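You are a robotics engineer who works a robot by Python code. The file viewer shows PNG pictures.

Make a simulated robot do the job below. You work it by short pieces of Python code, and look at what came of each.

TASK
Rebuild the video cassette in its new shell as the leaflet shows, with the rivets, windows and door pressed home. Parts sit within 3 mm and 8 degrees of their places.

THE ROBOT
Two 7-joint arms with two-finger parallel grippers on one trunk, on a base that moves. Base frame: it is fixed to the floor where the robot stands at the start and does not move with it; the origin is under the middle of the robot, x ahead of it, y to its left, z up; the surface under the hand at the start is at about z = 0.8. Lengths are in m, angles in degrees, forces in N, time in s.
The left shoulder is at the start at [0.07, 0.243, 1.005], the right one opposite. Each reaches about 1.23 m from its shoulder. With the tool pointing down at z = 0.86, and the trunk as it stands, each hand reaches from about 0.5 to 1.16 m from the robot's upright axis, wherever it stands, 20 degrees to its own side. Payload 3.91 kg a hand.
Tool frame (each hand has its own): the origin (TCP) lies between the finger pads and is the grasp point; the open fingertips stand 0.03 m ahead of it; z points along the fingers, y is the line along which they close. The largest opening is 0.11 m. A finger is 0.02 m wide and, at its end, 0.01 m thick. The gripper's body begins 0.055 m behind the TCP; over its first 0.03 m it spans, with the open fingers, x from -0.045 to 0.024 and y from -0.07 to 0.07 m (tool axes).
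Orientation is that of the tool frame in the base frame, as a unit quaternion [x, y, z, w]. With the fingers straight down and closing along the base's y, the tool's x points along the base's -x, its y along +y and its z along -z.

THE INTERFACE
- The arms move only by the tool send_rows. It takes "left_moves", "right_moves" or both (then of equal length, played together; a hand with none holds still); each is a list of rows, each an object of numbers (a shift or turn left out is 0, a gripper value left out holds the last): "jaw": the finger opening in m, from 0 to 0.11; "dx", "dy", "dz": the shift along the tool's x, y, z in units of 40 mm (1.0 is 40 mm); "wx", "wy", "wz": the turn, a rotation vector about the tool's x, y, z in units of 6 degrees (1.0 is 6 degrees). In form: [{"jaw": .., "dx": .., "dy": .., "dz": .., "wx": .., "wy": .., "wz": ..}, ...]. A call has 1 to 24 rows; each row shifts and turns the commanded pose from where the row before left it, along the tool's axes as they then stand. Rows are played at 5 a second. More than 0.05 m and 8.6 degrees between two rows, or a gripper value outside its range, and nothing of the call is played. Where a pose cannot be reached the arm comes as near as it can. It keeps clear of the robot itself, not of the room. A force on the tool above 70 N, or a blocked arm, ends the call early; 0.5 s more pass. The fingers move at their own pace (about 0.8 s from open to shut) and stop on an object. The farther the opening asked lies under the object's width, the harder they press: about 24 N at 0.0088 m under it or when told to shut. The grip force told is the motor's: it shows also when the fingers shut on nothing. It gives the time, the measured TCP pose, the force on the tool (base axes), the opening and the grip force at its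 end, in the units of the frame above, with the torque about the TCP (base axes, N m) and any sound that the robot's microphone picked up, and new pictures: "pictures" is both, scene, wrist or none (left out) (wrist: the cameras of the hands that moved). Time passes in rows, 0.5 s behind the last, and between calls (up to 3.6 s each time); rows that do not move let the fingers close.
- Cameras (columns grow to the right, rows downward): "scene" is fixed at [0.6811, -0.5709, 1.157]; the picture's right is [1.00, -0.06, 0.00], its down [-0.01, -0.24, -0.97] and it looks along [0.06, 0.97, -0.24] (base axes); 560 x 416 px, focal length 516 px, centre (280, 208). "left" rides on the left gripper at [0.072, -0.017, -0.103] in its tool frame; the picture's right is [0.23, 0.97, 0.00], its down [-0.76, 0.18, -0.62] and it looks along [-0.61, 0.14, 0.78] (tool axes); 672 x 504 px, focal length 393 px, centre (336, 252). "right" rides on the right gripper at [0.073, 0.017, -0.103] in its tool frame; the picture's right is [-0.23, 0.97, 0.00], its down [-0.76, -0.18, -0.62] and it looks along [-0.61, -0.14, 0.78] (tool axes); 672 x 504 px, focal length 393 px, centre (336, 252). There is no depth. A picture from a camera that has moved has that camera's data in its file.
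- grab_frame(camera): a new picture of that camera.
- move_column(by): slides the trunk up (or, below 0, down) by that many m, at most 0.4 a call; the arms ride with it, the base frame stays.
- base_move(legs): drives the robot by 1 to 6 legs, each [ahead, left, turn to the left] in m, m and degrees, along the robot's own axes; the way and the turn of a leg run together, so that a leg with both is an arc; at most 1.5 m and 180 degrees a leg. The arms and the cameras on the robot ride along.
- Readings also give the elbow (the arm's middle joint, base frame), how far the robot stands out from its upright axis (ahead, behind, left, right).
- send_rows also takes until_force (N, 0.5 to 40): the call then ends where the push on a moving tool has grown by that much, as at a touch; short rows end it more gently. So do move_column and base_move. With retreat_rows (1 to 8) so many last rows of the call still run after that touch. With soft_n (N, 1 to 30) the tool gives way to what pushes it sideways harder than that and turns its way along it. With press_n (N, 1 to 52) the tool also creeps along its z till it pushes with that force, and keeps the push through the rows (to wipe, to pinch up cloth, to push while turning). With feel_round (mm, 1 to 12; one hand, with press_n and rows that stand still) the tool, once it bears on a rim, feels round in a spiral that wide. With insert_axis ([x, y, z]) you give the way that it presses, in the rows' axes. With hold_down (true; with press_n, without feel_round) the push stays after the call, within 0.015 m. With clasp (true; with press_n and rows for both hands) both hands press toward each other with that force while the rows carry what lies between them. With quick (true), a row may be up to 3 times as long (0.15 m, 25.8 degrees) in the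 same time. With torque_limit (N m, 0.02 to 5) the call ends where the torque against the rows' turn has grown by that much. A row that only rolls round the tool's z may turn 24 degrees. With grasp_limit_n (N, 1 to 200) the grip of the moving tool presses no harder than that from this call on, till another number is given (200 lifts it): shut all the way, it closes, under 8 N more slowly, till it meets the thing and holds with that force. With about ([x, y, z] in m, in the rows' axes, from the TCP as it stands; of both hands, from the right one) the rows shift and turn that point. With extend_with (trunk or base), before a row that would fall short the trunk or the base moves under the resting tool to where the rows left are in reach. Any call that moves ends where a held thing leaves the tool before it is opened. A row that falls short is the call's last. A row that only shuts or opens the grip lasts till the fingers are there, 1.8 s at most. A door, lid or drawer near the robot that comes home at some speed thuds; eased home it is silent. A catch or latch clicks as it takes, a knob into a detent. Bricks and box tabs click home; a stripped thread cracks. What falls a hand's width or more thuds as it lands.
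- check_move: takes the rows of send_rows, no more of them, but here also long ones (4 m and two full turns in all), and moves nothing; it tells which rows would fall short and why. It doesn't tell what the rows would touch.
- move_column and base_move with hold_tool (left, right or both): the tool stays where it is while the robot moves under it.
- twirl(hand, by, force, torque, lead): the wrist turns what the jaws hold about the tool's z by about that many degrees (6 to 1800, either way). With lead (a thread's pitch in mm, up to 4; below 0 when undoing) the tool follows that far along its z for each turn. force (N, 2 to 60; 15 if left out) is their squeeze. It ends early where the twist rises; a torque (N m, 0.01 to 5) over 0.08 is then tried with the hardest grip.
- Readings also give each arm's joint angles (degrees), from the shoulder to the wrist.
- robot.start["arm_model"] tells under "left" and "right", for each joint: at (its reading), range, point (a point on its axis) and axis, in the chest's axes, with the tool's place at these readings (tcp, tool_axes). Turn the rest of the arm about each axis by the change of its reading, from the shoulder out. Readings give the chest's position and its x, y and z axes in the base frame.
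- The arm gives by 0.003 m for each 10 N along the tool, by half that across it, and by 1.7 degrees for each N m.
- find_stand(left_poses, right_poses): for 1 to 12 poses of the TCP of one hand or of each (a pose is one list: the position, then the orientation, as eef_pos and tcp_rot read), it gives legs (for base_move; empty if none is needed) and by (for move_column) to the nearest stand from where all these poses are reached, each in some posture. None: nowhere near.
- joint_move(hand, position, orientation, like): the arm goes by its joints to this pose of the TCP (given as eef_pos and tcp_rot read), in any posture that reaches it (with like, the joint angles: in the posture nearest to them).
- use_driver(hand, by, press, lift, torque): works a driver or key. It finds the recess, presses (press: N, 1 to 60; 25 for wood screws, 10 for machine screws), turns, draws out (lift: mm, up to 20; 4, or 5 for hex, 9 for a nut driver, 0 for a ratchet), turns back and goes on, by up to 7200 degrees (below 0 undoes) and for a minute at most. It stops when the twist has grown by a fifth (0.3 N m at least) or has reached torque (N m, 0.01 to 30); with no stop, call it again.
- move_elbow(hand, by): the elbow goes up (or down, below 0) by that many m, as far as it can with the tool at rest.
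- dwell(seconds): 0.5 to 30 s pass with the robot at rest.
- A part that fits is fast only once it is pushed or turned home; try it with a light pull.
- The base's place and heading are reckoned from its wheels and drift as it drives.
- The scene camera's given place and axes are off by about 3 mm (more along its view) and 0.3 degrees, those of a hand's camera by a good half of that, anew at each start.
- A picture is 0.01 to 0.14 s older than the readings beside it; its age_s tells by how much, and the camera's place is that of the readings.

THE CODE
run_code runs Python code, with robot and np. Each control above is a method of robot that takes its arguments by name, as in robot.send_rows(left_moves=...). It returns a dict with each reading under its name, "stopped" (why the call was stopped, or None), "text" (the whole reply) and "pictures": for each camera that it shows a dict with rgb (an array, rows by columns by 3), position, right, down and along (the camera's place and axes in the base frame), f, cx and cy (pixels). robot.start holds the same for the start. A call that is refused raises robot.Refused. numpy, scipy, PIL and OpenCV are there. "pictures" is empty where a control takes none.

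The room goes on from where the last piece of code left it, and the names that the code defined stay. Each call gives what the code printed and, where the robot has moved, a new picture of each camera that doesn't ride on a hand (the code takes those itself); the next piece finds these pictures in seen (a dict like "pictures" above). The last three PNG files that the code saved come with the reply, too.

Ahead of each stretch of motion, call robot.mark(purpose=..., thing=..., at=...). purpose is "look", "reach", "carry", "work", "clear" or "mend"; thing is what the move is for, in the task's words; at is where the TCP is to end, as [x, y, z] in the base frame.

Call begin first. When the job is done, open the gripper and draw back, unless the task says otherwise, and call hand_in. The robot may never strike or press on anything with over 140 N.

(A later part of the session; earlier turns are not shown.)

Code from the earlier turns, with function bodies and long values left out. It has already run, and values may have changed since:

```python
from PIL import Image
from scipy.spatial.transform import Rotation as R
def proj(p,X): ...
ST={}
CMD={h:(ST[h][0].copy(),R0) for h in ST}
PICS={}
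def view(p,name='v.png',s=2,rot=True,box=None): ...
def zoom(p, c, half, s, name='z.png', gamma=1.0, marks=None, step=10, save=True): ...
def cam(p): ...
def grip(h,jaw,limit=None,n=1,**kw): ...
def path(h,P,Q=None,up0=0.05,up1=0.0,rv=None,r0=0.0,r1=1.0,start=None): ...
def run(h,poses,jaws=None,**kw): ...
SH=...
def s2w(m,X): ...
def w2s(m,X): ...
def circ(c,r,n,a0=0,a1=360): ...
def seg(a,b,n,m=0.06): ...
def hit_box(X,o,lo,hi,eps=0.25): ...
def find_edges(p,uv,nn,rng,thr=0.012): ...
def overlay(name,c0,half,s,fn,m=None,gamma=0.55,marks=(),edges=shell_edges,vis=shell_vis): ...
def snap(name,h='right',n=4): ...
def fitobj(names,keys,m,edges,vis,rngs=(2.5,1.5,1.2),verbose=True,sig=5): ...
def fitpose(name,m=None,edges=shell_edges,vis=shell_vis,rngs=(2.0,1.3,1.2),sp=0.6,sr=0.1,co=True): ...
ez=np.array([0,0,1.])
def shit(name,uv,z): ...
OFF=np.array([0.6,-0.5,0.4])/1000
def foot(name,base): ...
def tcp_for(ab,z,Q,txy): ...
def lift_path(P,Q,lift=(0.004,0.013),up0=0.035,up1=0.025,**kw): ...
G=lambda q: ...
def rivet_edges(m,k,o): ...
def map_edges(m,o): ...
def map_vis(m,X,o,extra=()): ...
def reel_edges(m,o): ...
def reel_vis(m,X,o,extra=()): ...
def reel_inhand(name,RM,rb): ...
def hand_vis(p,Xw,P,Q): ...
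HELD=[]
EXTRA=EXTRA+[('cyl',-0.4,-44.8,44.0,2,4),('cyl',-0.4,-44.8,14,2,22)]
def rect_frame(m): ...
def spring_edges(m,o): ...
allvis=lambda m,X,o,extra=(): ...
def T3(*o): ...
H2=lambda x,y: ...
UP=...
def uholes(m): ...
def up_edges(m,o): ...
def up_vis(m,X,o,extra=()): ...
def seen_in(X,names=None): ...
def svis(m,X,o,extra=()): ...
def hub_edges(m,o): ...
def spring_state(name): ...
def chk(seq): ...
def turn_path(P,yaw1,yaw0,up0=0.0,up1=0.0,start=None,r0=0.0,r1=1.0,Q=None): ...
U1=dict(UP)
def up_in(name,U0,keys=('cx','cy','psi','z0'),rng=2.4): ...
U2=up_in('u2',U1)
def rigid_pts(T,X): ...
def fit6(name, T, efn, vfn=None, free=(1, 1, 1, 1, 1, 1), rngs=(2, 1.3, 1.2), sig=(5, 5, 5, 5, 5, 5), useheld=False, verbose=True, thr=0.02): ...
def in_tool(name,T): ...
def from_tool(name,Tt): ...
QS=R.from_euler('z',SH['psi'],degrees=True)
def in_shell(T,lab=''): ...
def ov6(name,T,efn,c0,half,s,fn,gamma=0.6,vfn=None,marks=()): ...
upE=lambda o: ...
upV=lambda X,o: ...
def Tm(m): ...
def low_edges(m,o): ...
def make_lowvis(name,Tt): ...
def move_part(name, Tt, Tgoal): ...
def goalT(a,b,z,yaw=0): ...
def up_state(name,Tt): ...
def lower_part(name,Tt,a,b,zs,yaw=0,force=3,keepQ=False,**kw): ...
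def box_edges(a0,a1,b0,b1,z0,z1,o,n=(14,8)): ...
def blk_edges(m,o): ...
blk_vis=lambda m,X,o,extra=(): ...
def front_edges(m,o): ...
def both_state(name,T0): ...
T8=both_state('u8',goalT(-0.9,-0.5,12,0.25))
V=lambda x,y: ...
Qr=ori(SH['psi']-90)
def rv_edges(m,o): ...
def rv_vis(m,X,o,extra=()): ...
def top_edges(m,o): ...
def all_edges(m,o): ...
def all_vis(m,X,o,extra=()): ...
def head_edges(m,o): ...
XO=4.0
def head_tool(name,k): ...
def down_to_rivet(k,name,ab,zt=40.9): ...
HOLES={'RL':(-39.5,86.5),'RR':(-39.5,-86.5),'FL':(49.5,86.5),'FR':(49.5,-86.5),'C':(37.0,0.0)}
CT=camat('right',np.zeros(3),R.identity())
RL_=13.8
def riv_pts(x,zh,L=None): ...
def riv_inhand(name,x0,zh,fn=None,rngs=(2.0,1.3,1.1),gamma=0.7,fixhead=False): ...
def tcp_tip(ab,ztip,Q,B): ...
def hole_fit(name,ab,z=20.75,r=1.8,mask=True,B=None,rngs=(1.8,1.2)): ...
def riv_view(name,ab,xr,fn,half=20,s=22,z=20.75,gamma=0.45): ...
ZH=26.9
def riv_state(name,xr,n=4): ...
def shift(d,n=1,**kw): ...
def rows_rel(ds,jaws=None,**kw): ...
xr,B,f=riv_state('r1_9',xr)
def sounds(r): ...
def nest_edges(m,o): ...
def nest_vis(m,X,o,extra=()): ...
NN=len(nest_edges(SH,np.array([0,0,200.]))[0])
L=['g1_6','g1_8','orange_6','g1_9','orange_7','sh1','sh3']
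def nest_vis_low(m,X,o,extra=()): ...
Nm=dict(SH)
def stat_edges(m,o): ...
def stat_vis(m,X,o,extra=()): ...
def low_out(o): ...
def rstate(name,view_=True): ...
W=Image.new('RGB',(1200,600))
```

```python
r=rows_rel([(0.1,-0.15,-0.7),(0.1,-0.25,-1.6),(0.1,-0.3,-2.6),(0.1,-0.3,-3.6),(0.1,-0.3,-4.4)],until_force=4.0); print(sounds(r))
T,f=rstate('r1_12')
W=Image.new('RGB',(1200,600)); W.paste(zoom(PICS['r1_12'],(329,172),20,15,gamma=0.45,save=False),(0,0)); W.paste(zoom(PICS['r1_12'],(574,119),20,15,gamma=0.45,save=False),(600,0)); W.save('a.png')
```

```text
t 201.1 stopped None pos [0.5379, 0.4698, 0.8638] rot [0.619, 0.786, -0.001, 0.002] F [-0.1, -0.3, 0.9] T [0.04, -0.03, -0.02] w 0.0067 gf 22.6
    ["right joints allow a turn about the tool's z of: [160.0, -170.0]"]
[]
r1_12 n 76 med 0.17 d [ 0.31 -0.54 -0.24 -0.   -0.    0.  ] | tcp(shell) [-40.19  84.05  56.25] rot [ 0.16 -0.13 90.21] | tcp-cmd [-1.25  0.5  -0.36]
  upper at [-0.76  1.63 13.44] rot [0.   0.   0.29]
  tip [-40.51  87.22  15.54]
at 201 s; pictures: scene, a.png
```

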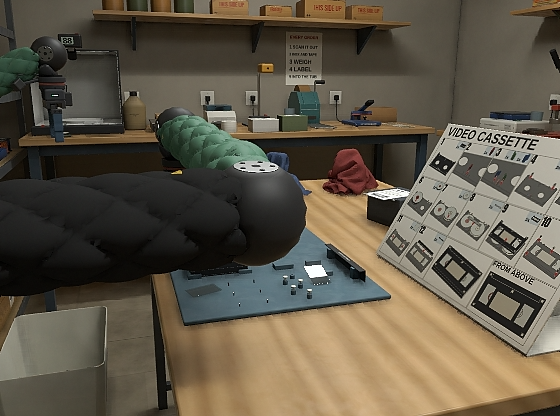

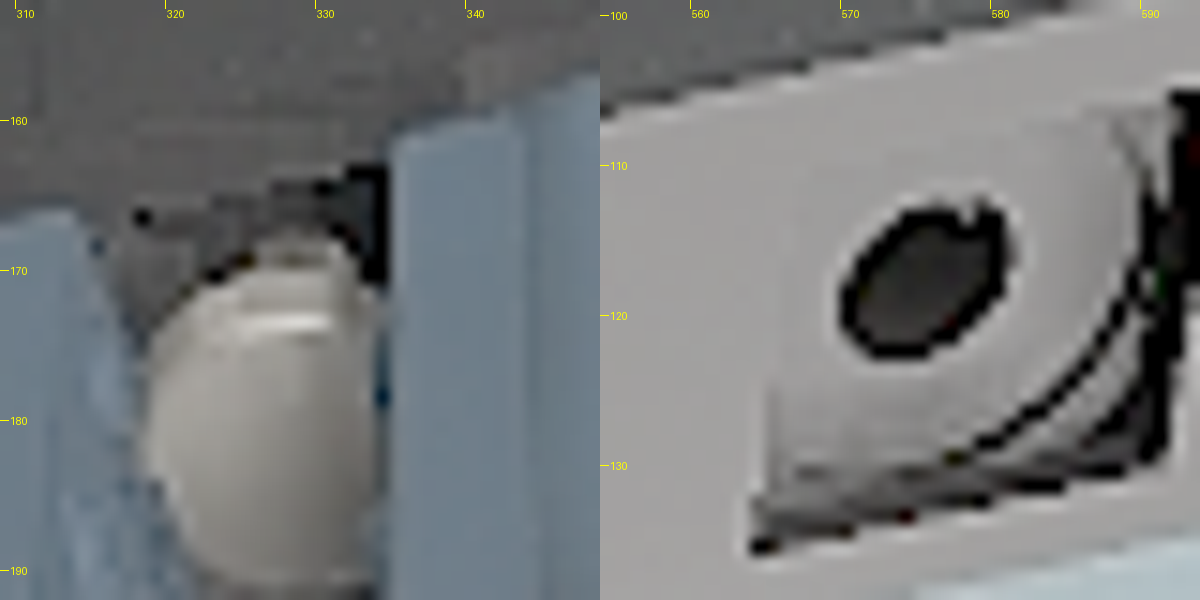

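```python
r=rows_rel([(0,0,0)],[0.014]); print(sounds(r)); HELD[:]=[]
T,f=rstate('r1_13')
zoom(PICS['r1_13'],(329,172),28,16,'a.png',gamma=0.6)
for z in (24,25,26,27,28): print(z,proj(cam(PICS['r1_13']),s2w(SH,[-40.3,87.2,z])).round(1))
```

```text
t 201.9 stopped None pos [0.5376, 0.4694, 0.8634] rot [0.619, 0.786, -0.001, 0.001] F [-0.9, 0.6, 0.1] T [-0.02, 0.03, 0.01] w 0.0142 gf 0.0
    ["right joints allow a turn about the tool's z of: [160.0, -170.0]"]
[]
r1_13 n 76 med 0.18 d [ 0.27 -0.56 -0.15  0.   -0.   -0.  ] | tcp(shell) [-40.56  83.69  55.94] rot [ 0.2  -0.07 90.21] | tcp-cmd [-1.52  0.07 -0.67]
  upper at [-0.82  1.39 13.11] rot [0.   0.   0.31]
  tip [-40.93  86.87  15.23]
a.png origin 301 144 scale 16
24 [[329.7 175.3]]
25 [[329.6 176.6]]
26 [[329.6 177.8]]
27 [[329.6 179.1]]
28 [[329.5 180.4]]
at 202 s; pictures: scene, a.png
```

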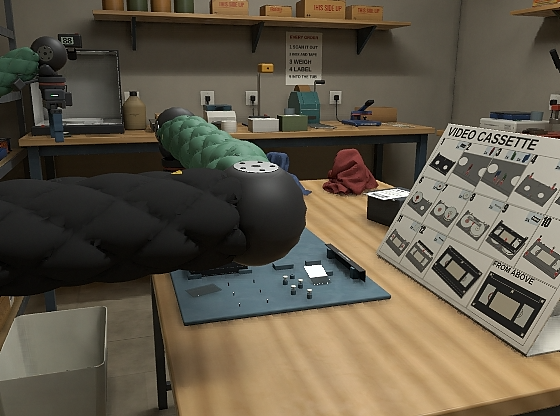

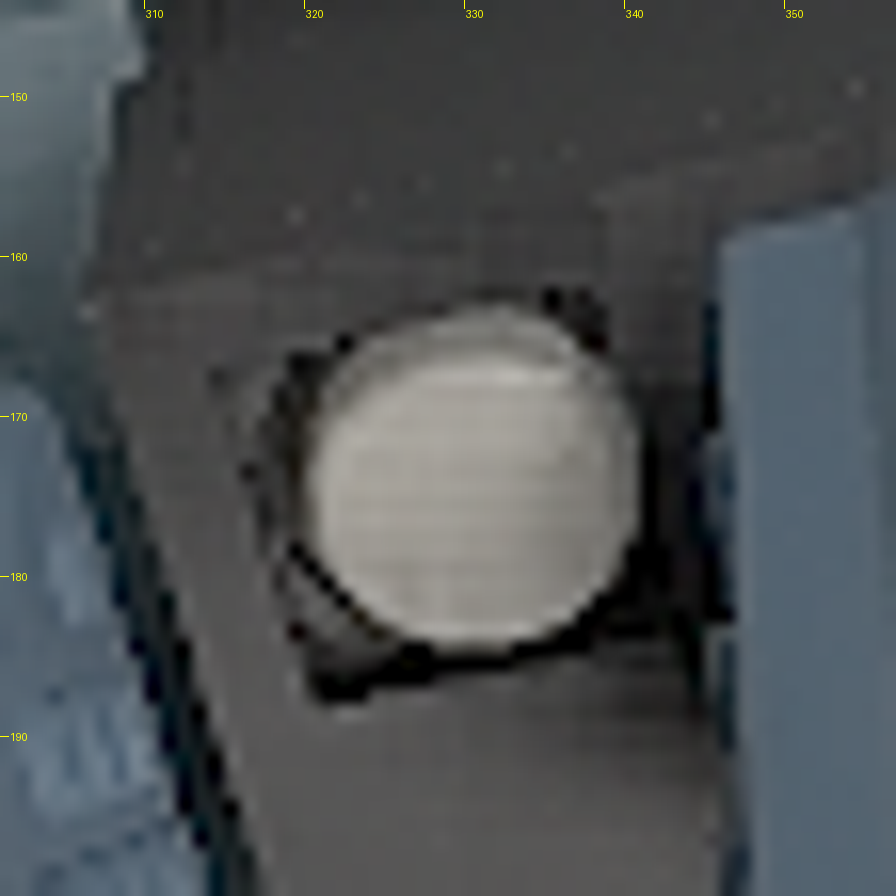

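```python
robot.mark(purpose='work',thing='rivet',at=[float(v) for v in CMD['right'][0]-ez*0.001])
r=rows_rel([(0.5,1.5,1.8),(0.8,3.0,1.8)],[None,0.0],grasp_limit_n=200)
z0=ST['right'][0][2]
r=rows_rel([(0,0,-z) for z in (1.0,1.7,2.4,3.1,3.8,4.5,5.2,5.9,6.6,7.3,8.0)],until_force=15.0); print(sounds(r),(ST['right'][0][2]-z0)*1000)
print(r['text'][:600])
T,f=rstate('r1_14')
```

```text
t 202.9 stopped None pos [0.5379, 0.4716, 0.8644] rot [0.619, 0.786, -0.002, 0.002] F [1.3, -0.1, -0.2] T [0.01, 0.01, -0.02] w 0.0 gf 16.9
    ["right joints allow a turn about the tool's z of: [160.0, -170.0]"]
t 205.3 stopped None pos [0.5367, 0.471, 0.8623] rot [0.62, 0.785, -0.002, 0.002] F [1.3, -1.3, 14.2] T [-0.05, -0.05, -0.02] w 0.0 gf 17.1
    ["right joints allow a turn about the tool's z of: [160.0, -180.0]"]
[] -2.0999999999999908
time: 205.3
left_eef_pos: [0.1662, 0.8474, 1.0199]
left_tcp_rot: [-0.214, 0.977, -0.001, 0.0]
left_ft_force: [-0.5, 0.2, 0.5]
left_wrist_torque: [-0.02, 0.04, -0.04]
left_grip_width: 0.1098
left_gripper_force: 0.1
left_joint angles: [-58.3, 84.4, 84.7, 110.2, 96.3, -115.4, 16.1]
left_elbow: [-0.2775, 0.7343, 0.9967]
right_eef_pos: [0.5367, 0.471, 0.8623]
right_tcp_rot: [0.62, 0.785, -0.002, 0.002]
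right_ft_force: [1.3, -1.3, 14.2]
right_wrist_torque: [-0.05, -0.05, -0.02]
right_grip_width: 0.0
right_gripper_force: 17.1
right_joint angles: [89.6, 9.4, -84.2, 95.8, -90.2, 95.7, 7.6]
right_elbow:
r1_14 n 76 med 0.19 d [ 0.53 -0.15  0.23  0.    0.01  0.09] | tcp(shell) [-39.76  86.75  55.01] rot [ 0.14 -0.09 90.27] | tcp-cmd [-1.53  0.12  4.6 ]
  upper at [-1.2   1.78 13.11] rot [0.   0.   0.11]
  tip [-40.09  89.95  14.31]
at 205 s; pictures: scene
```

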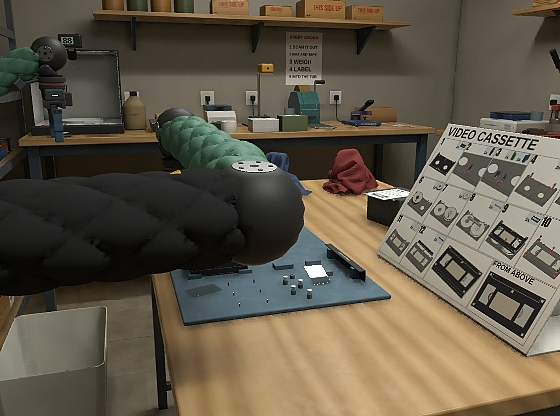

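```python
robot.mark(purpose='clear',thing='rivet',at=[float(v) for v in s2w(SH,[5,62,72])[0]])
r=rows_rel([(0,0,4.5),(0,0,9),(8,-4,17),(26,-14,22),(44,-24,23)],[None,None,0.014,0.014,0.014])
def tstate(name,T0=None):
    snap(name); fitpose(name,edges=stat_edges,vis=stat_vis)
    T=fit6(name,T0 or goalT(-0.5,1.0,12.6,0.1),upE,upV,free=(1,1,1,0,0,1),rngs=(3,1.6,1.2)); in_shell(T,'  upper'); return T
T=tstate('r1_15'); view(PICS['r1_15'],'a.png',2)
c=cam(PICS['r1_15'])
W=Image.new('RGB',(1344,672)); W.paste(zoom(PICS['r1_15'],proj(c,s2w(SH,[-40,87,24]))[0],24,14,gamma=0.55,save=False),(0,0)); W.paste(zoom(PICS['r1_15'],proj(c,s2w(SH,[49.5,87,24]))[0],24,14,gamma=0.45,save=False),(672,0)); W.save('b.png')
```

```text
t 206.8 stopped None pos [0.5856, 0.4582, 0.8814] rot [0.619, 0.786, -0.003, 0.002] F [0.9, -0.1, 0.3] T [0.01, 0.0, 0.0] w 0.0138 gf 0.0
    ["right joints allow a turn about the tool's z of: [170.0, -170.0]"]
r1_15 n 120 med 0.15 d [ 0.45  0.28  0.66 -0.03 -0.12  0.04] | tcp(shell) [ 5.05 62.67 74.24] rot [ 0.28 -0.19 90.16] | tcp-cmd [-0.75  0.1   0.84]
r1_15 n 89 med 0.4 x [-0.37  0.71  0.82 -0.26]
  upper at [-0.87  1.71 13.42] rot [ 0.    0.   -0.16]
at 207 s; pictures: scene, a.png, b.png
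```

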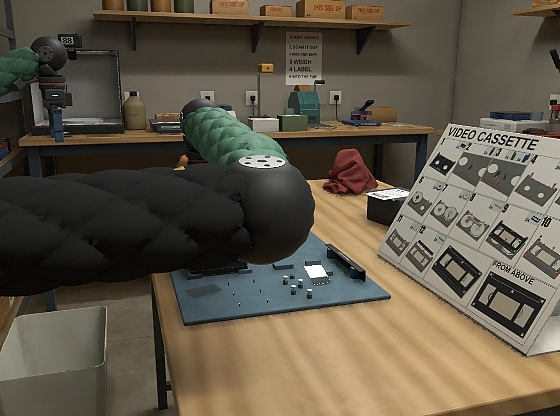

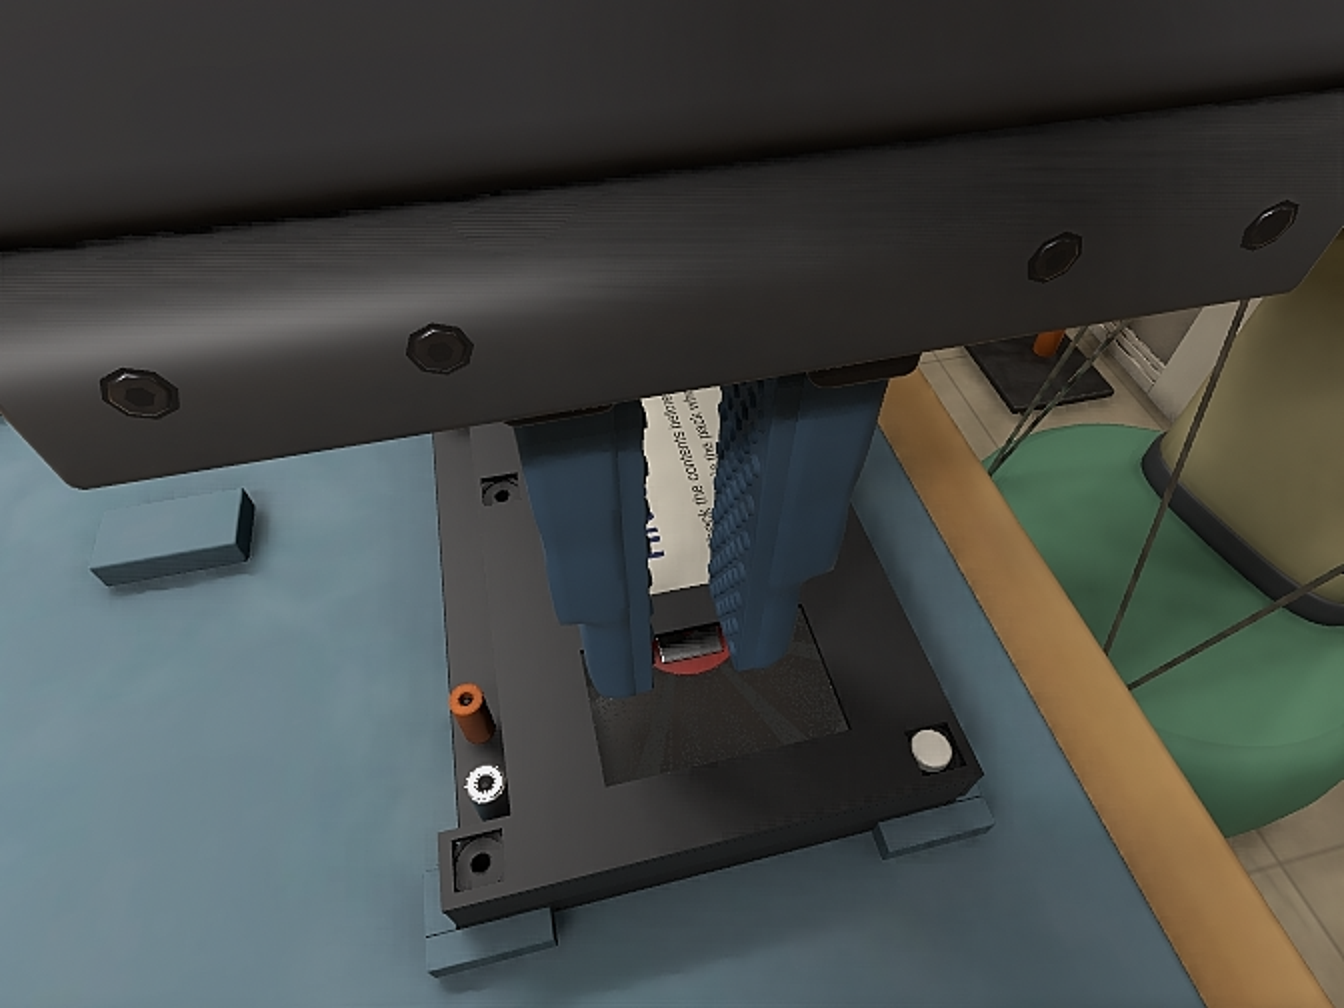

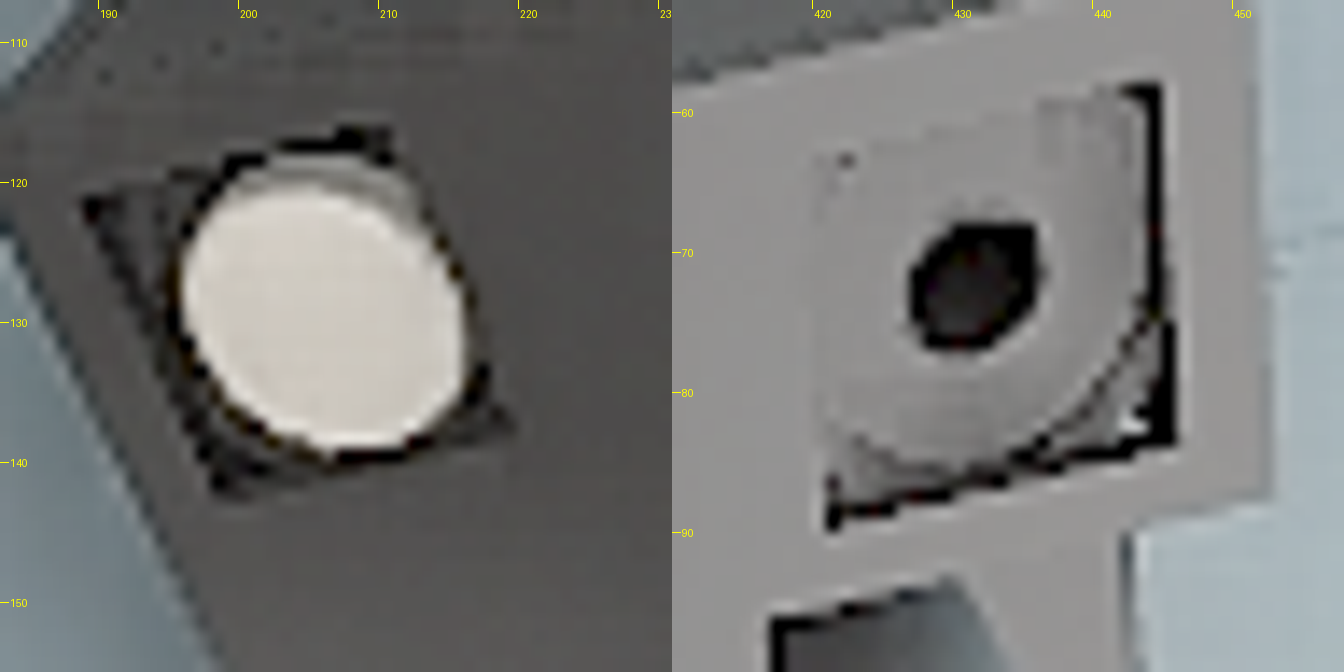

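```python
def sq_edges(m,o):
    h=m['h']; a,b,z=m['a'],m['b'],m['zb']; c=[(a-h,b-h,z),(a+h,b-h,z),(a+h,b+h,z),(a-h,b+h,z)]
    E=[seg(c[i],c[(i+1)%4],10,0.06) for i in range(4)]
    return np.vstack([e[0] for e in E]),np.vstack([e[1] for e in E])
def J3(name,X):
    c=cam(PICS[name]); u0=proj(c,s2w(SH,X))[0]; return np.array([proj(c,s2w(SH,np.array(X)+e))[0]-u0 for e in np.eye(3)]).T
for n,cs in [('r1_13',[(314.3,167.3),(338.3,162.3),(343.5,183.3),(320.3,188)]),('r1_15',[(188.8,121.3),(210.5,116),(220,137.7),(198.3,142.5)])]:
    print(n,np.array([shit(n,uv,24.9)[:2] for uv in cs]).round(2).tolist(),np.mean([shit(n,uv,24.9)[:2] for uv in cs],0).round(2))
    Hh=dict(SH); Hh.update(a=-39.8,b=87.0,zb=24.9,r=3.8); fitobj([n],['a','b','r'],Hh,head_edges,allvis,rngs=(2.5,1.5,1.2))
    print(J3(n,[-40,87,24.9]).round(2))
A=np.vstack([J3('r1_13',[-40,87,24.9]),J3('r1_15',[-40,87,24.9])]); print(np.linalg.lstsq(A,[1.6,0.3,1.7,0.7],rcond=None)[:2])
```

```text
r1_13 [[-44.9, 92.13], [-35.83, 92.04], [-35.87, 83.17], [-44.95, 83.25]] [-40.39  87.65]
{'a': -39.89, 'b': 87.5, 'r': 3.75} [(22, np.float64(0.13))]
[[ 2.59 -0.64 -0.03]
 [-0.55 -2.34  1.28]]
r1_15 [[-44.72, 92.46], [-35.65, 92.43], [-35.65, 83.5], [-44.97, 83.64]] [-40.25  88.01]
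{'a': -39.62, 'b': 87.77, 'r': 3.86} [(32, np.float64(0.14))]
[[ 2.34 -1.1  -0.65]
 [-0.57 -2.4   0.99]]
(array([ 0.4876, -0.4294, -0.2202]), array([0.0572]))
at 207 s; pictures: none, as the robot has not moved
```

```python
def tile(items,fn,half=18,s=12,gamma=0.45,cols=3):
    w=2*half*s; rows_=int(np.ceil(len(items)/cols)); W=Image.new('RGB',(w*cols,w*rows_))
    for i,it in enumerate(items):
        W.paste(zoom(PICS[it[0]],it[1],half,s,gamma=gamma,save=False,marks=it[2] if len(it)>2 else None),(w*(i%cols),w*(i//cols)))
    W.save(fn)
# corners of the square (top face) and centre of the hole, read from the zooms
obs={'r1_1':([(21.8,64.3),(47.7,55.8),(68,87.3),(42.7,94.6)],(50.1,73.3)),
     'r1_15':([(420,62.5),(445,57.5),(446,83.6),(420.8,89.8)],(431.6,72.4)),
     'r1_5':([(557.8,102),(586,95.6),(582,121),(555.5,126.5)],(567.3,108.9)),
     'r1_12':([(565.5,111),(594,104.7),(591.7,130),(563.7,136)],(575.6,117.8))}
for n,(cs,hc) in obs.items():
    C=np.array([shit(n,uv,24.9)[:2] for uv in cs]); c0=C.mean(0); ds=np.linspace(1,5,81); e=[np.linalg.norm(shit(n,hc,24.9-d)[:2]-c0) for d in ds]
    print(n,'side',[np.linalg.norm(C[i]-C[(i+1)%4]).round(2) for i in range(4)],'centre',c0.round(2),'depth',ds[np.argmin(e)].round(2),'res',np.min(e).round(2))
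def rh_edges(m,o):
    c=(m['a'],m['b']); E=[circ(c+(m['zb'],),m['r'],40),circ(c+(m['zb']-m['t'],),m['r2'],40)]
    return np.vstack([e[0] for e in E]),np.vstack([e[1] for e in E])
def rh_vis(m,X,o,extra=()):
    d=o[:2]-[m['a'],m['b']]; d/=np.linalg.norm(d); v=np.ones(80,bool); v[40:]=((X[40:,:2]-[m['a'],m['b']])@d)>1.0; return v
items=[]
for n,k in [('orange_2b','r2'),('orange_2c','r2'),('orange_3','r2'),('g1_3','r1'),('white_3','r5'),('g2_3','r3')]:
    Hh=dict(SH); Hh.update(a=SH[k+'_a'],b=SH[k+'_b'],zb=14.0,r=3.8,r2=3.8,t=2.45); fitobj([n],['a','b','t','r'],Hh,rh_edges,rh_vis,rngs=(1.6,1.2,1.1))
    c=cam(PICS[n]); o=w2s(SH,c['position'])[0]; X,_=rh_edges(Hh,o); uv=proj(c,s2w(SH,X[rh_vis(Hh,X,o)])); items.append((n,uv.mean(0),[(uv,(255,0,0))]))
tile(items,'a.png',gamma=1.2)
```

```text
r1_1 side [np.float64(9.03), np.float64(9.09), np.float64(9.04), np.float64(8.95)] centre [ 51.29 -86.49] depth 2.65 res 0.06
r1_15 side [np.float64(8.75), np.float64(8.98), np.float64(9.2), np.float64(9.46)] centre [48.95 88.18] depth 1.95 res 0.12
r1_5 side [np.float64(9.35), np.float64(9.23), np.float64(9.17), np.float64(9.12)] centre [48.45 87.69] depth 2.5 res 0.11
r1_12 side [np.float64(9.0), np.float64(9.1), np.float64(9.21), np.float64(9.1)] centre [48.08 88.23] depth 2.4 res 0.14
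{'a': 104.58, 'b': -167.58, 't': 2.41, 'r': 3.8} [(56, np.float64(0.09))]
{'a': 104.61, 'b': -167.59, 't': 2.48, 'r': 3.82} [(56, np.float64(0.1))]
{'a': 105.17, 'b': -167.19, 't': 2.36, 'r': 3.79} [(57, np.float64(0.09))]
{'a': 125.28, 'b': -145.01, 't': 2.49, 'r': 3.79} [(55, np.float64(0.09))]
{'a': 125.28, 'b': -233.27, 't': 2.5, 'r': 3.83} [(55, np.float64(0.09))]
{'a': 125.27, 'b': -189.18, 't': 2.54, 'r': 3.83} [(55, np.float64(0.08))]
at 207 s; pictures: a.png
```

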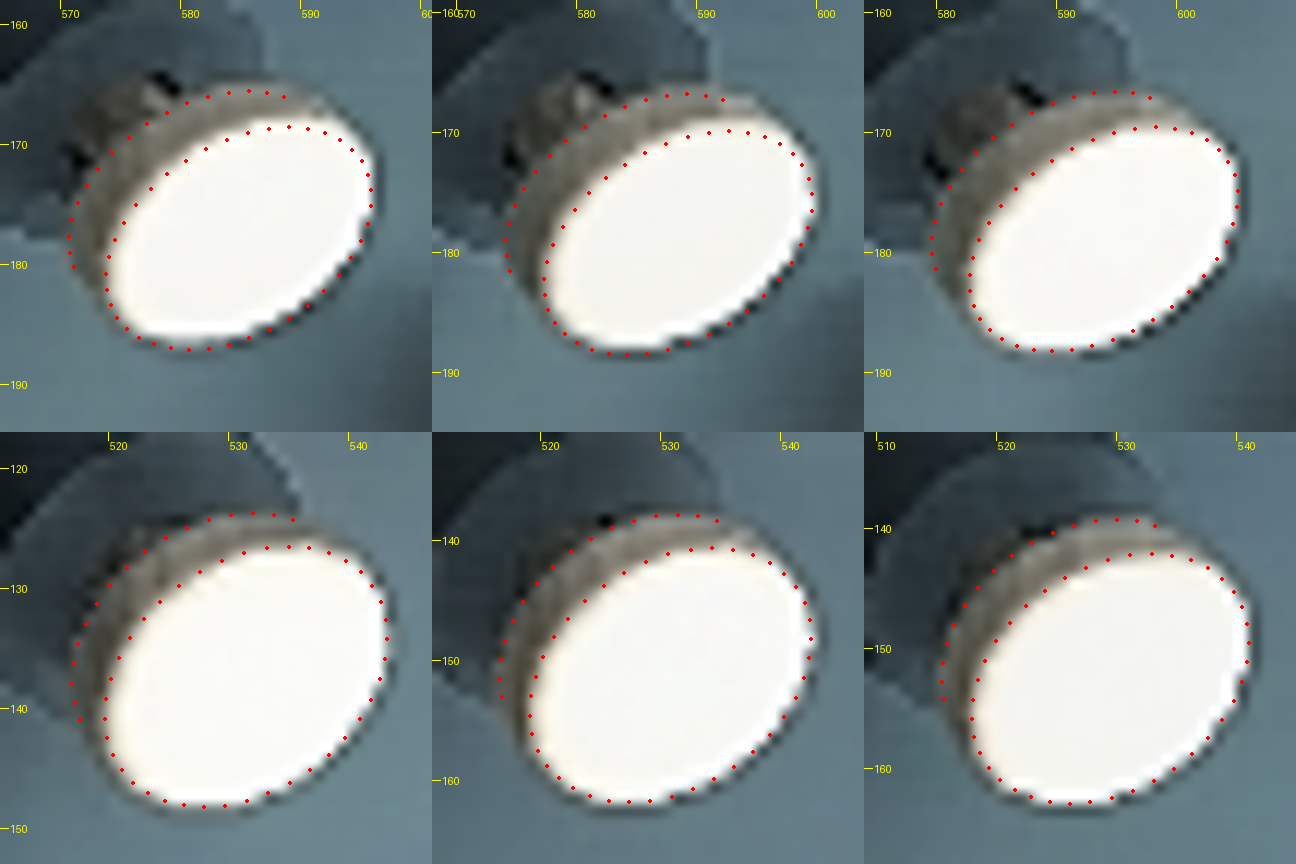

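```python
def fit_dims(names,Ts,m,keys,efn,vfn,rngs=(2,1.3,1.2),tilt=0.15,sigk=2.0,thr=0.02,useheld=True):
    m=dict(m); m0=dict(m); nk=len(keys); Ts=dict(Ts); T0=dict(Ts); D={n:np.zeros(6) for n in names}
    TT=lambda n,d:(T0[n][0]+T0[n][1].apply(d[:3]/1000),T0[n][1]*R.from_rotvec(np.radians(d[3:])))
    sg=np.array([5,5,5,tilt,tilt,3.])
    for rng in rngs:
        C={}
        for n in names:
            p=PICS[n]; c=cam(p); P,Q=p['pose']; Tc=TT(n,D[n]); o=Tc[1].inv().apply(c['position']-Tc[0])*1000; X,Tn=efn(m,o); Xw=rigid_pts(Tc,X)
            pp=dict(p); pp['held']=p.get('held',[]) if useheld else []
            idx=np.where(hand_vis(pp,Xw,P,Q)&vfn(X,o))[0]; uv=proj(c,Xw[idx]); t=proj(c,rigid_pts(Tc,X[idx]+0.1*Tn[idx]))-uv; t/=np.linalg.norm(t,axis=1)[:,None]; nn=np.c_[-t[:,1],t[:,0]]
            of,st=find_edges(p,uv,nn,rng); k=st>thr; idx=idx[k]
            Jk=[]
            for kk in keys: mm=dict(m); mm[kk]+=0.05; Jk.append((efn(mm,o)[0][idx]-X[idx])/0.05)
            C[n]=(c,X[idx],np.array(Jk).reshape(nk,-1,3),uv[k]+nn[k]*of[k,None],nn[k],np.clip(st[k]/0.06,0.3,1))
        dk=np.zeros(nk); N=nk+6*len(names)
        def er(n,dk,d): c,X,Jk,uv,nn,w=C[n]; return ((proj(c,rigid_pts(TT(n,d),X+np.tensordot(dk,Jk,1)))-uv)*nn).sum(1)
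        for it in range(8):
            Hh=np.zeros((N,N)); g=np.zeros(N)
            for i,n in enumerate(names):
                ix=np.r_[np.arange(nk),nk+6*i+np.arange(6)]; y=np.r_[dk,D[n]]; fn=lambda y:er(n,y[:nk],y[nk:])/0.3
                r0=fn(y); Jn=np.array([(fn(y+1e-3*e)-r0)/1e-3 for e in np.eye(len(y))]).T; w=(0.6*C[n][5])**2/(1+r0**2)
                Hh[np.ix_(ix,ix)]+=Jn.T@(Jn*w[:,None]); g[ix]+=Jn.T@(w*r0); j=nk+6*i+np.arange(6); Hh[j,j]+=1/sg**2; g[j]+=D[n]/sg**2
            j=np.arange(nk); Hh[j,j]+=1/sigk**2; g[j]+=(np.array([m[k]-m0[k] for k in keys])+dk)/sigk**2
            s=np.linalg.solve(Hh,g); dk-=s[:nk]
            for i,n in enumerate(names): D[n]=D[n]-s[nk+6*i:nk+6*i+6]
        meds={n:np.median(np.abs(er(n,dk,D[n]))).round(2) for n in names}
        for k,v in zip(keys,dk): m[k]+=v
    print({k:round(float(m[k]),2) for k in keys}); out={n:TT(n,D[n]) for n in names}
    for n in names: c=w2s(SH,out[n][0])[0]; print(n,len(C[n][1]),meds[n],c.round(2),(QS.inv()*out[n][1]).as_rotvec(degrees=True).round(2))
    return m,out
fitpose('r1_1',edges=stat_edges,vis=stat_vis); fitpose('r1_4',edges=stat_edges,vis=stat_vis)
Ts={'u1':Tm(U1),'u2':Tm(U2),'u7':goalT(-0.9,-0.4,12.3,0.25),'u8':T8,'r1_5':goalT(-0.39,0.9,13,0.25),'r1_6':goalT(-0.3,0.82,12.94,0.33),'r1_13':goalT(-0.82,1.39,13.1,0.3),'r1_15':goalT(-0.87,1.7,13.4,0),'r1_1':goalT(0,0.5,12.3,0.2),'r1_4':goalT(0,0.5,12.3,0.2)}
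UPm=dict(UP); UPm['zh']=9.5
UP2,TsO=fit_dims(list(Ts),Ts,UPm,['Ar','Af','An','Bn','w0','w1','v0','v1','l0','l1','lb','Apr','Bp','Apc','zh','rh'],up_edges,upV,rngs=(2.5,1.5,1.2),tilt=0.4)
```

```text
r1_1 n 96 med 0.42 d [-0.03 -1.62 -0.26 -0.08 -0.02 -0.07] | tcp(shell) [ 125.35 -146.08   48.29] rot [ 0.21 -0.03 90.28] | tcp-cmd [ 0.1  -1.02 -0.61]
r1_4 n 62 med 0.2 d [0.29 0.51 0.53 0.05 0.06 0.16] | tcp(shell) [ 125.65 -147.37   65.44] rot [-0.04  0.08 90.02] | tcp-cmd [-0.24  0.85  0.3 ]
{'Ar': -46.15, 'Af': 56.46, 'An': 43.06, 'Bn': 80.03, 'w0': -24.73, 'w1': 25.05, 'v0': 49.3, 'v1': 78.99, 'l0': -25.91, 'l1': 20.15, 'lb': 38.99, 'Apr': -37.69, 'Bp': 86.51, 'Apc': 37.06, 'zh': 9.22, 'rh': 1.88}
u1 211 0.08 [138.7   22.99  -0.25] [   0.29    0.01 -178.45]
u2 169 0.07 [138.19  23.54  -0.11] [   0.16    0.05 -178.55]
u7 214 0.13 [-0.92  0.07 13.15] [0.22 0.11 0.18]
u8 138 0.07 [-0.81 -0.1  13.04] [0.08 0.09 0.17]
r1_5 110 0.09 [-0.26  0.72 12.48] [0.05 0.11 0.28]
r1_6 104 0.1 [-0.22  0.73 12.49] [ 0.04 -0.03  0.33]
r1_13 107 0.12 [-0.72  1.21 12.83] [-0.11  0.    0.33]
r1_15 88 0.11 [-0.58  1.76 13.81] [-0.03 -0.22  0.12]
r1_1 22 0.05 [ 1.85 -0.19 13.25] [-0.01  0.05  0.37]
r1_4 27 0.06 [ 0.44  0.46 14.88] [-0.07  0.01  0.64]
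at 207 s; pictures: none, as the robot has not moved
```

```python
UP2['Apr']=-39.4; UP.update({k:UP2[k] for k in ['Ar','Af','An','Bn','w0','w1','v0','v1','l0','l1','lb','Apr','Bp','Apc','zh','rh']})
def true_off():
    # commanded minus read pose, as it stands
    return CMD['right'][0]-ST['right'][0]
def only_rv_vis(m,X,o,extra=()):
    v=stat_vis(m,X,o,extra); v[:NN]=False; v[NN+570:]=False; return v
def reach_rivet(k,up0=0.01,pre=(),jaws0=0):
    Pg=tcp_for((SH[k+'_a'],SH[k+'_b']),40.9,Qr,(XO,-0.25))
    robot.mark(purpose='reach',thing='rivet',at=[float(v) for v in Pg])
    Pc,Qc=CMD['right']; pre=[(Pc+ez*z/1000,Qc) for z in pre]
    poses=pre+path('right',Pg+ez*0.0085+OFF,Qr,up0=up0,up1=0.03,start=pre[-1] if pre else None)
    print(len(poses),[w2s(SH,p)[0].round(0).tolist() for p,q in poses])
    run('right',poses,0.014)
    n=k+'_1'; snap(n); fitpose(n,edges=stat_edges,vis=only_rv_vis); ab,t=head_tool(n,k)
    down_to_rivet(k,n,ab)
    n=k+'_2'; snap(n); fitpose(n,edges=stat_edges,vis=only_rv_vis); ab,t=head_tool(n,k)
    overlay(n,(328,185),36,12,'b.png',SH,0.8,edges=rv_edges,vis=rv_vis); return t
p=PICS['r1_15']; OFF=p['cmd'][0]-p['pose'][0]; print(OFF*1000,true_off()*1000)
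OFF=np.array([0.3,0.5,0.0])/1000
t=reach_rivet('r2')
```

```text
[ 0.7521 -0.1041 -0.8368] [ 2.0548  0.6083 -0.4   ]
8 [[13.0, 45.0, 80.0], [26.0, 16.0, 81.0], [41.0, -20.0, 81.0], [58.0, -59.0, 80.0], [75.0, -98.0, 78.0], [90.0, -134.0, 75.0], [102.0, -163.0, 67.0], [106.0, -171.0, 49.0]]
t 208.7 stopped None pos [0.7385, 0.2562, 0.8539] rot [0.618, 0.786, -0.001, 0.0] F [-0.7, 0.2, 0.8] T [-0.04, -0.01, 0.0] w 0.0138 gf 0.1
    ["right joints allow a turn about the tool's z of: [180.0, -150.0]"]
r2_1 n 92 med 0.13 d [ 0.14 -0.49  0.85  0.   -0.01 -0.02] | tcp(shell) [ 105.23 -170.35   47.76] rot [ 0.05  0.13 90.14] | tcp-cmd [-0.68  0.2  -1.64]
{'a': 105.24, 'b': -167.09} [(22, np.float64(0.1))]
head top in tool [ 3.23  0.06 33.76]
t 209.8 stopped None pos [0.7399, 0.2554, 0.8505] rot [0.618, 0.786, 0.0, 0.0] F [-0.1, 0.2, 0.7] T [0.0, 0.01, 0.0] w 0.0138 gf 0.1
    ["right joints allow a turn about the tool's z of: [180.0, -150.0]"]
r2_2 n 107 med 0.18 d [-0.27  0.21  0.34  0.01 -0.01 -0.02] | tcp(shell) [ 106.25 -170.81   43.16] rot [-0.08  0.1  90.2 ] | tcp-cmd [-0.01  0.65  0.62]
{'a': 105.26, 'b': -167.11} [(31, np.float64(0.17))]
head top in tool [ 3.64 -1.   29.17]
b.png origin 292 149 scale 12
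at 210 s; pictures: scene, b.png
```

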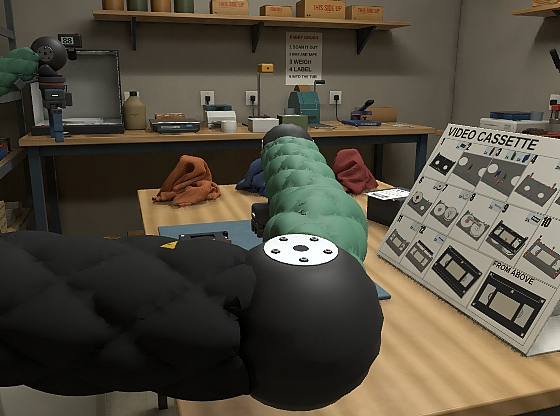

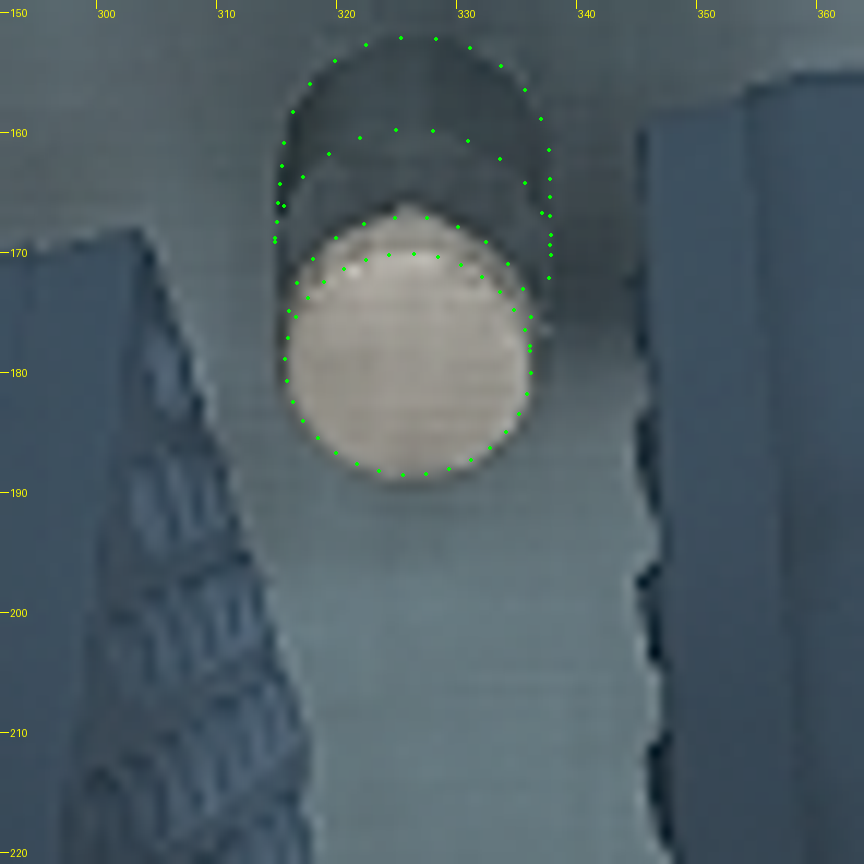

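```python
def fix_rivet(k,t,tag):
    rows_rel([(t[1]+0.25,0,-(t[2]-26.9))])
    n=k+tag; snap(n); fitpose(n,edges=stat_edges,vis=only_rv_vis); ab,t=head_tool(n,k); return t
t=fix_rivet('r2',t,'_3')
```

```text
t 210.5 stopped None pos [0.7372, 0.2551, 0.8461] rot [0.618, 0.786, 0.0, 0.0] F [0.1, -0.1, -0.7] T [0.01, 0.02, 0.05] w 0.0138 gf 0.1
    ["right joints allow a turn about the tool's z of: [180.0, -150.0]"]
r2_3 n 90 med 0.17 d [ 1.14  0.07  0.4   0.01 -0.04 -0.04] | tcp(shell) [ 104.97 -171.06   39.86] rot [-0.08  0.03 90.21] | tcp-cmd [-0.46  0.28 -0.41]
{'a': 105.24, 'b': -167.1} [(22, np.float64(0.14))]
head top in tool [ 3.93  0.25 25.87]
at 210 s; pictures: scene
```

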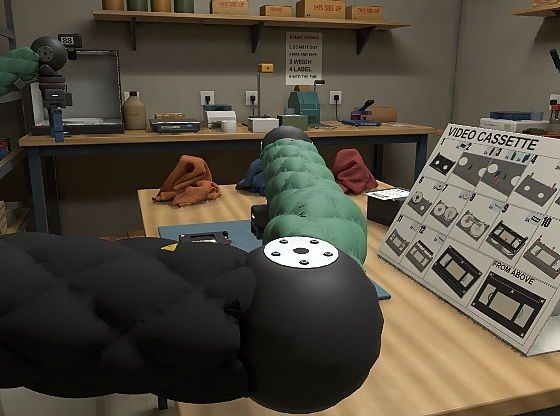

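```python
def top_pose(name,T0=None,free=(1,1,0,0,0,1)):
    fitpose(name,edges=stat_edges,vis=stat_vis)
    T=fit6(name,T0 or TUP,upE,upV2,free=free,rngs=(3,1.6,1.2),useheld=True); in_shell(T,'  upper'); return T
upV2=lambda X,o:X[:,2]>11
TUP=goalT(-0.6,1.3,12.8,0.2)
def in_up(name,T,Bt):
    P,Q=PICS[name]['pose']; return T[1].inv().apply(P+Q.apply(np.array(Bt)/1000)-T[0])*1000
def take_rivet(k,t,hole,ztip=30.0):
    global ZH,xr,B
    grip('right',0.0,limit=18); HELD[:]=[('cyl',t[0],-0.25,4.6,t[2]-1,t[2]+3.5)]
    n=k+'_4'; snap(n); fitpose(n,edges=stat_edges,vis=only_rv_vis); zt=w2s(SH,PICS[n]['pose'][0])[0][2]; ZH=0.5*(zt-14.0)+0.5*t[2]; print('ZH',round(ZH,2))
    EXTRA.append(('absent',k)); B=np.array([t[0],-0.25,ZH+RL_]); xr=np.array([t[0],-0.25,t[0],-0.25])
    HELD[:]=[('cyl',xr[0],xr[1],4.6,ZH-1,ZH+3.5),('cyl',B[0],B[1],2.1,29,B[2]+0.8)]
    ab=np.array(HOLES[hole])+[-0.3,0.9]; Pt=tcp_tip(ab,ztip,Qr,B)+OFF
    robot.mark(purpose='carry',thing='rivet',at=[float(v) for v in Pt-ez*0.016])
    poses=lift_path(Pt,Qr,lift=(0.003,0.010,0.022),up0=0.022,up1=0.02)
    print(len(poses),[w2s(SH,p)[0].round(0).tolist() for p,q in poses]); run('right',poses)
    return look_rivet(k+'_5',hole,first=True)
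def look_rivet(n,hole,first=False,fn='a.png'):
    global xr,B,TUP
    snap(n,n=6)
    if first: xr,B=riv_inhand(n,xr,ZH,rngs=(3,2,1.3,1.1)); HELD[:]=[('cyl',xr[0],xr[1],4.6,ZH-1,ZH+3.5),('cyl',B[0],B[1],2.1,29,B[2]+0.8)]; PICS[n]['held']=list(HELD)
    T=top_pose(n); TUP=T; tu=in_up(n,T,B); h=np.array(HOLES[hole]); 
    print('  tip in upper frame minus hole',(tu-np.r_[h,UP['zh']]).round(2),' tip',foot(n,B).round(2))
    c=cam(PICS[n]); X,_,_=riv_pts(xr,ZH)
    zoom(PICS[n],proj(CT,B[None]/1000)[0]+[0,1],22,20,fn,gamma=0.45,marks=[(proj(CT,X/1000),(255,0,0)),(proj(c,rigid_pts(T,circ((h[0],h[1],UP['zh']),1.85,20)[0])),(0,255,0))])
    return tu-np.r_[h,UP['zh']]
OFF=np.array([0.8,0.3,1.5])/1000
e=take_rivet('r2',t,'FL'); view(PICS['r2_5'],'b.png',2)
```

```text
t 211.5 stopped None pos [0.7371, 0.2548, 0.8462] rot [0.619, 0.786, -0.002, 0.001] F [-1.5, 0.5, 1.1] T [-0.04, 0.07, 0.01] w 0.0067 gf 22.3
    ["right joints allow a turn about the tool's z of: [180.0, -150.0]"]
r2_4 n 64 med 0.18 d [ 0.81 -0.06  0.37  0.01 -0.03 -0.01] | tcp(shell) [ 104.42 -171.21   39.54] rot [ 0.2   0.04 90.22] | tcp-cmd [-0.96  0.01 -0.73]
ZH 25.7
11 [[105.0, -171.0, 43.0], [105.0, -171.0, 50.0], [105.0, -171.0, 62.0], [103.0, -158.0, 77.0], [96.0, -127.0, 82.0], [87.0, -87.0, 85.0], [78.0, -45.0, 86.0], [69.0, -2.0, 87.0], [60.0, 37.0, 87.0], [53.0, 69.0, 84.0], [50.0, 84.0, 71.0]]
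t 214.1 stopped None pos [0.6238, 0.4909, 0.8776] rot [0.617, 0.787, -0.001, -0.001] F [0.2, 0.7, -0.4] T [-0.01, 0.0, -0.01] w 0.0066 gf 22.0
    ["right joints allow a turn about the tool's z of: [170.0, -160.0]"]
r2_5 head [ 3.95 -0.29] tip [ 3.51  0.96 39.44] n 27 med 0.16
r2_5 n 99 med 0.17 d [ 0.12 -1.1   0.73 -0.12 -0.15 -0.06] | tcp(shell) [48.34 84.   71.49] rot [ 0.1   0.02 90.17] | tcp-cmd [-2.   -0.04  0.49]
r2_5 n 74 med 0.08 x [-0.21  0.2  -0.08]
  upper at [-0.81  1.5  12.8 ] rot [0.   0.   0.12]
  tip in upper frame minus hole [ 0.74 -0.64 10.03]  tip [49.26 87.47 32.05]
a.png origin 310 145 scale 20
at 214 s; pictures: scene, a.png, b.png
```

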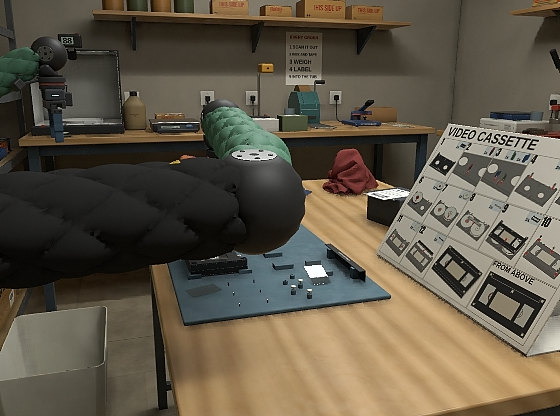

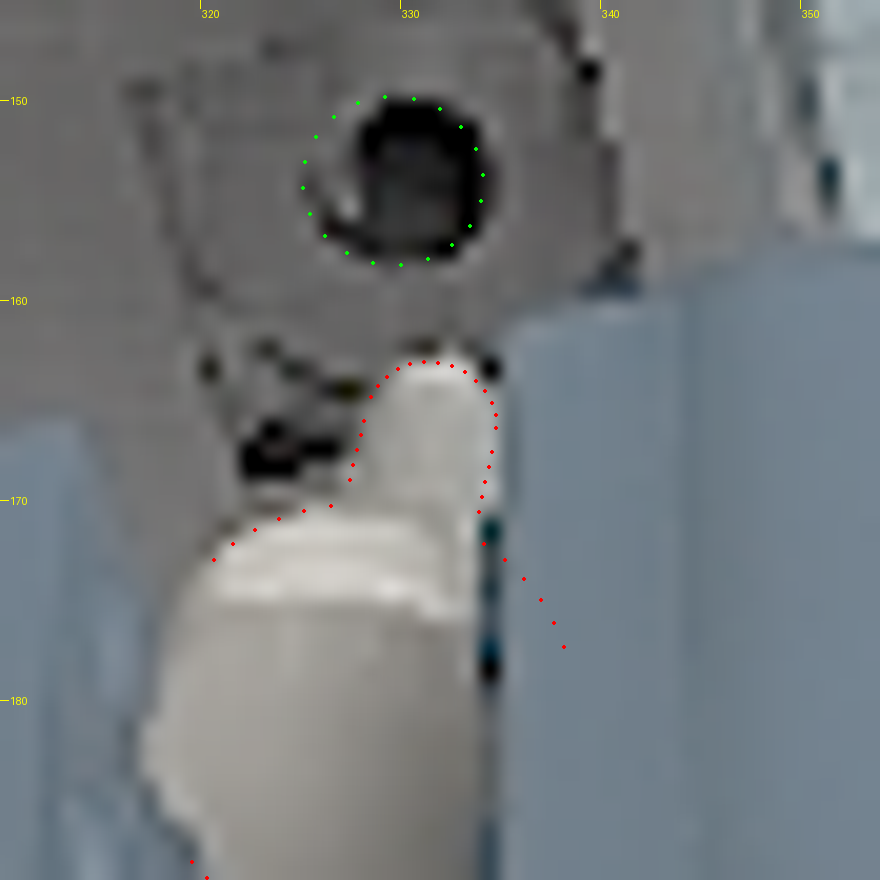

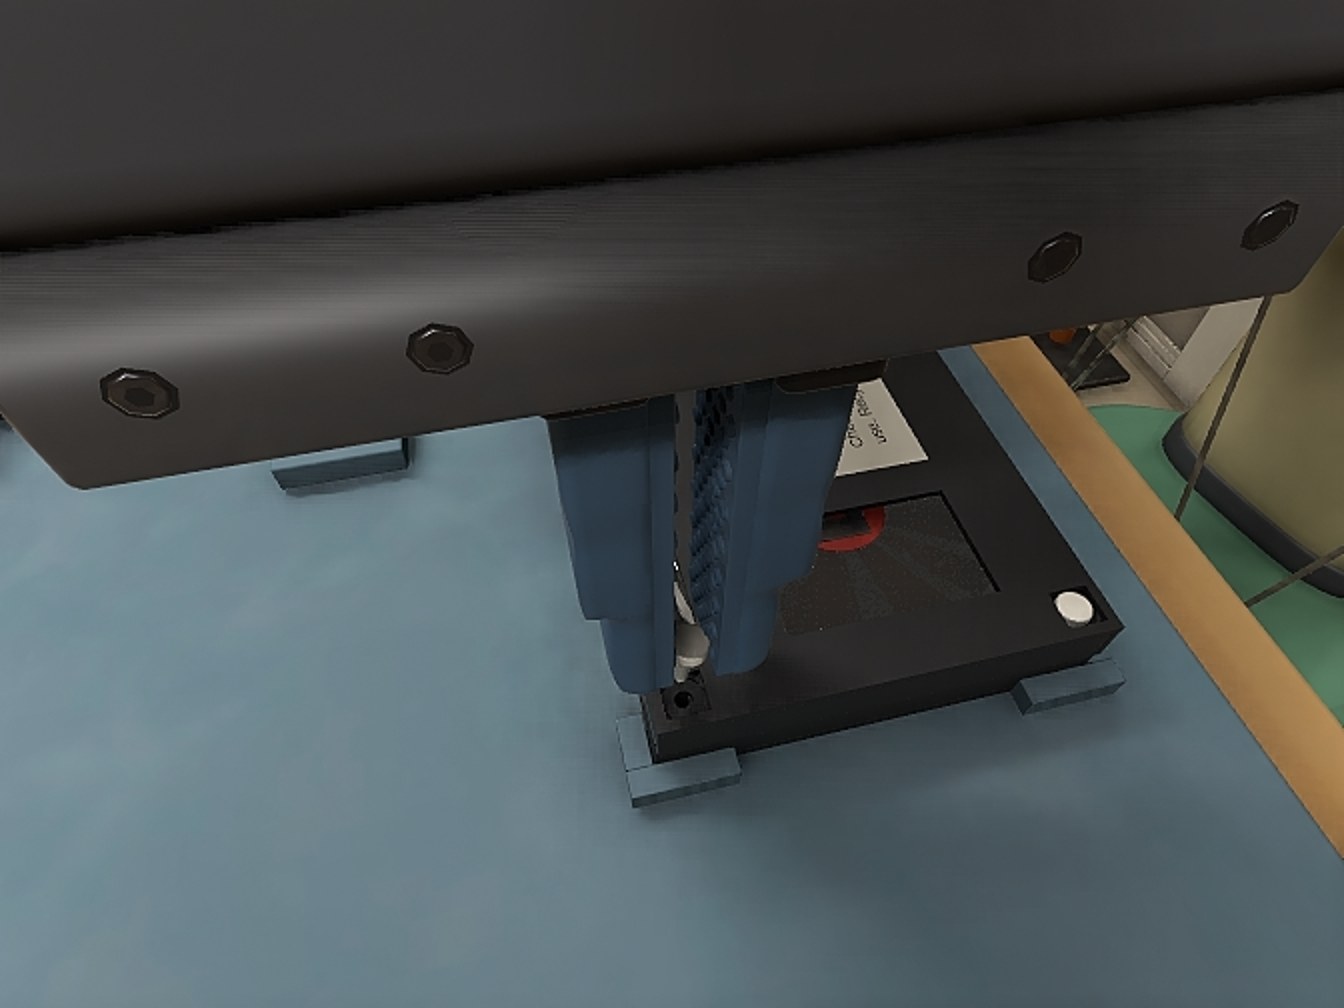

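```python
aim=np.array([0.2,-0.2])
d=aim-e[:2]; h=e[2]-1.0
r=rows_rel([(d[0],d[1],-h*0.5),(d[0],d[1],-h*0.85),(d[0],d[1],-h)])
e=look_rivet('r2_6','FL')
```

```text
t 214.9 stopped None pos [0.6242, 0.4908, 0.8688] rot [0.617, 0.787, 0.001, -0.001] F [-0.2, -0.2, 0.2] T [0.02, -0.01, -0.03] w 0.0066 gf 22.0
    ["right joints allow a turn about the tool's z of: [170.0, -160.0]"]
r2_6 n 82 med 0.14 d [-0.42 -0.47  0.96  0.   -0.   -0.12] | tcp(shell) [48.4  84.92 62.46] rot [-0.09  0.25 90.18] | tcp-cmd [-1.53  0.57  0.49]
r2_6 n 64 med 0.08 x [ 0.21  0.1  -0.02]
  upper at [-0.6   1.61 12.8 ] rot [0.  0.  0.1]
  tip in upper frame minus hole [0.54 0.38 1.02]  tip [49.29 88.58 23.03]
a.png origin 310 145 scale 20
at 215 s; pictures: scene, a.png
```

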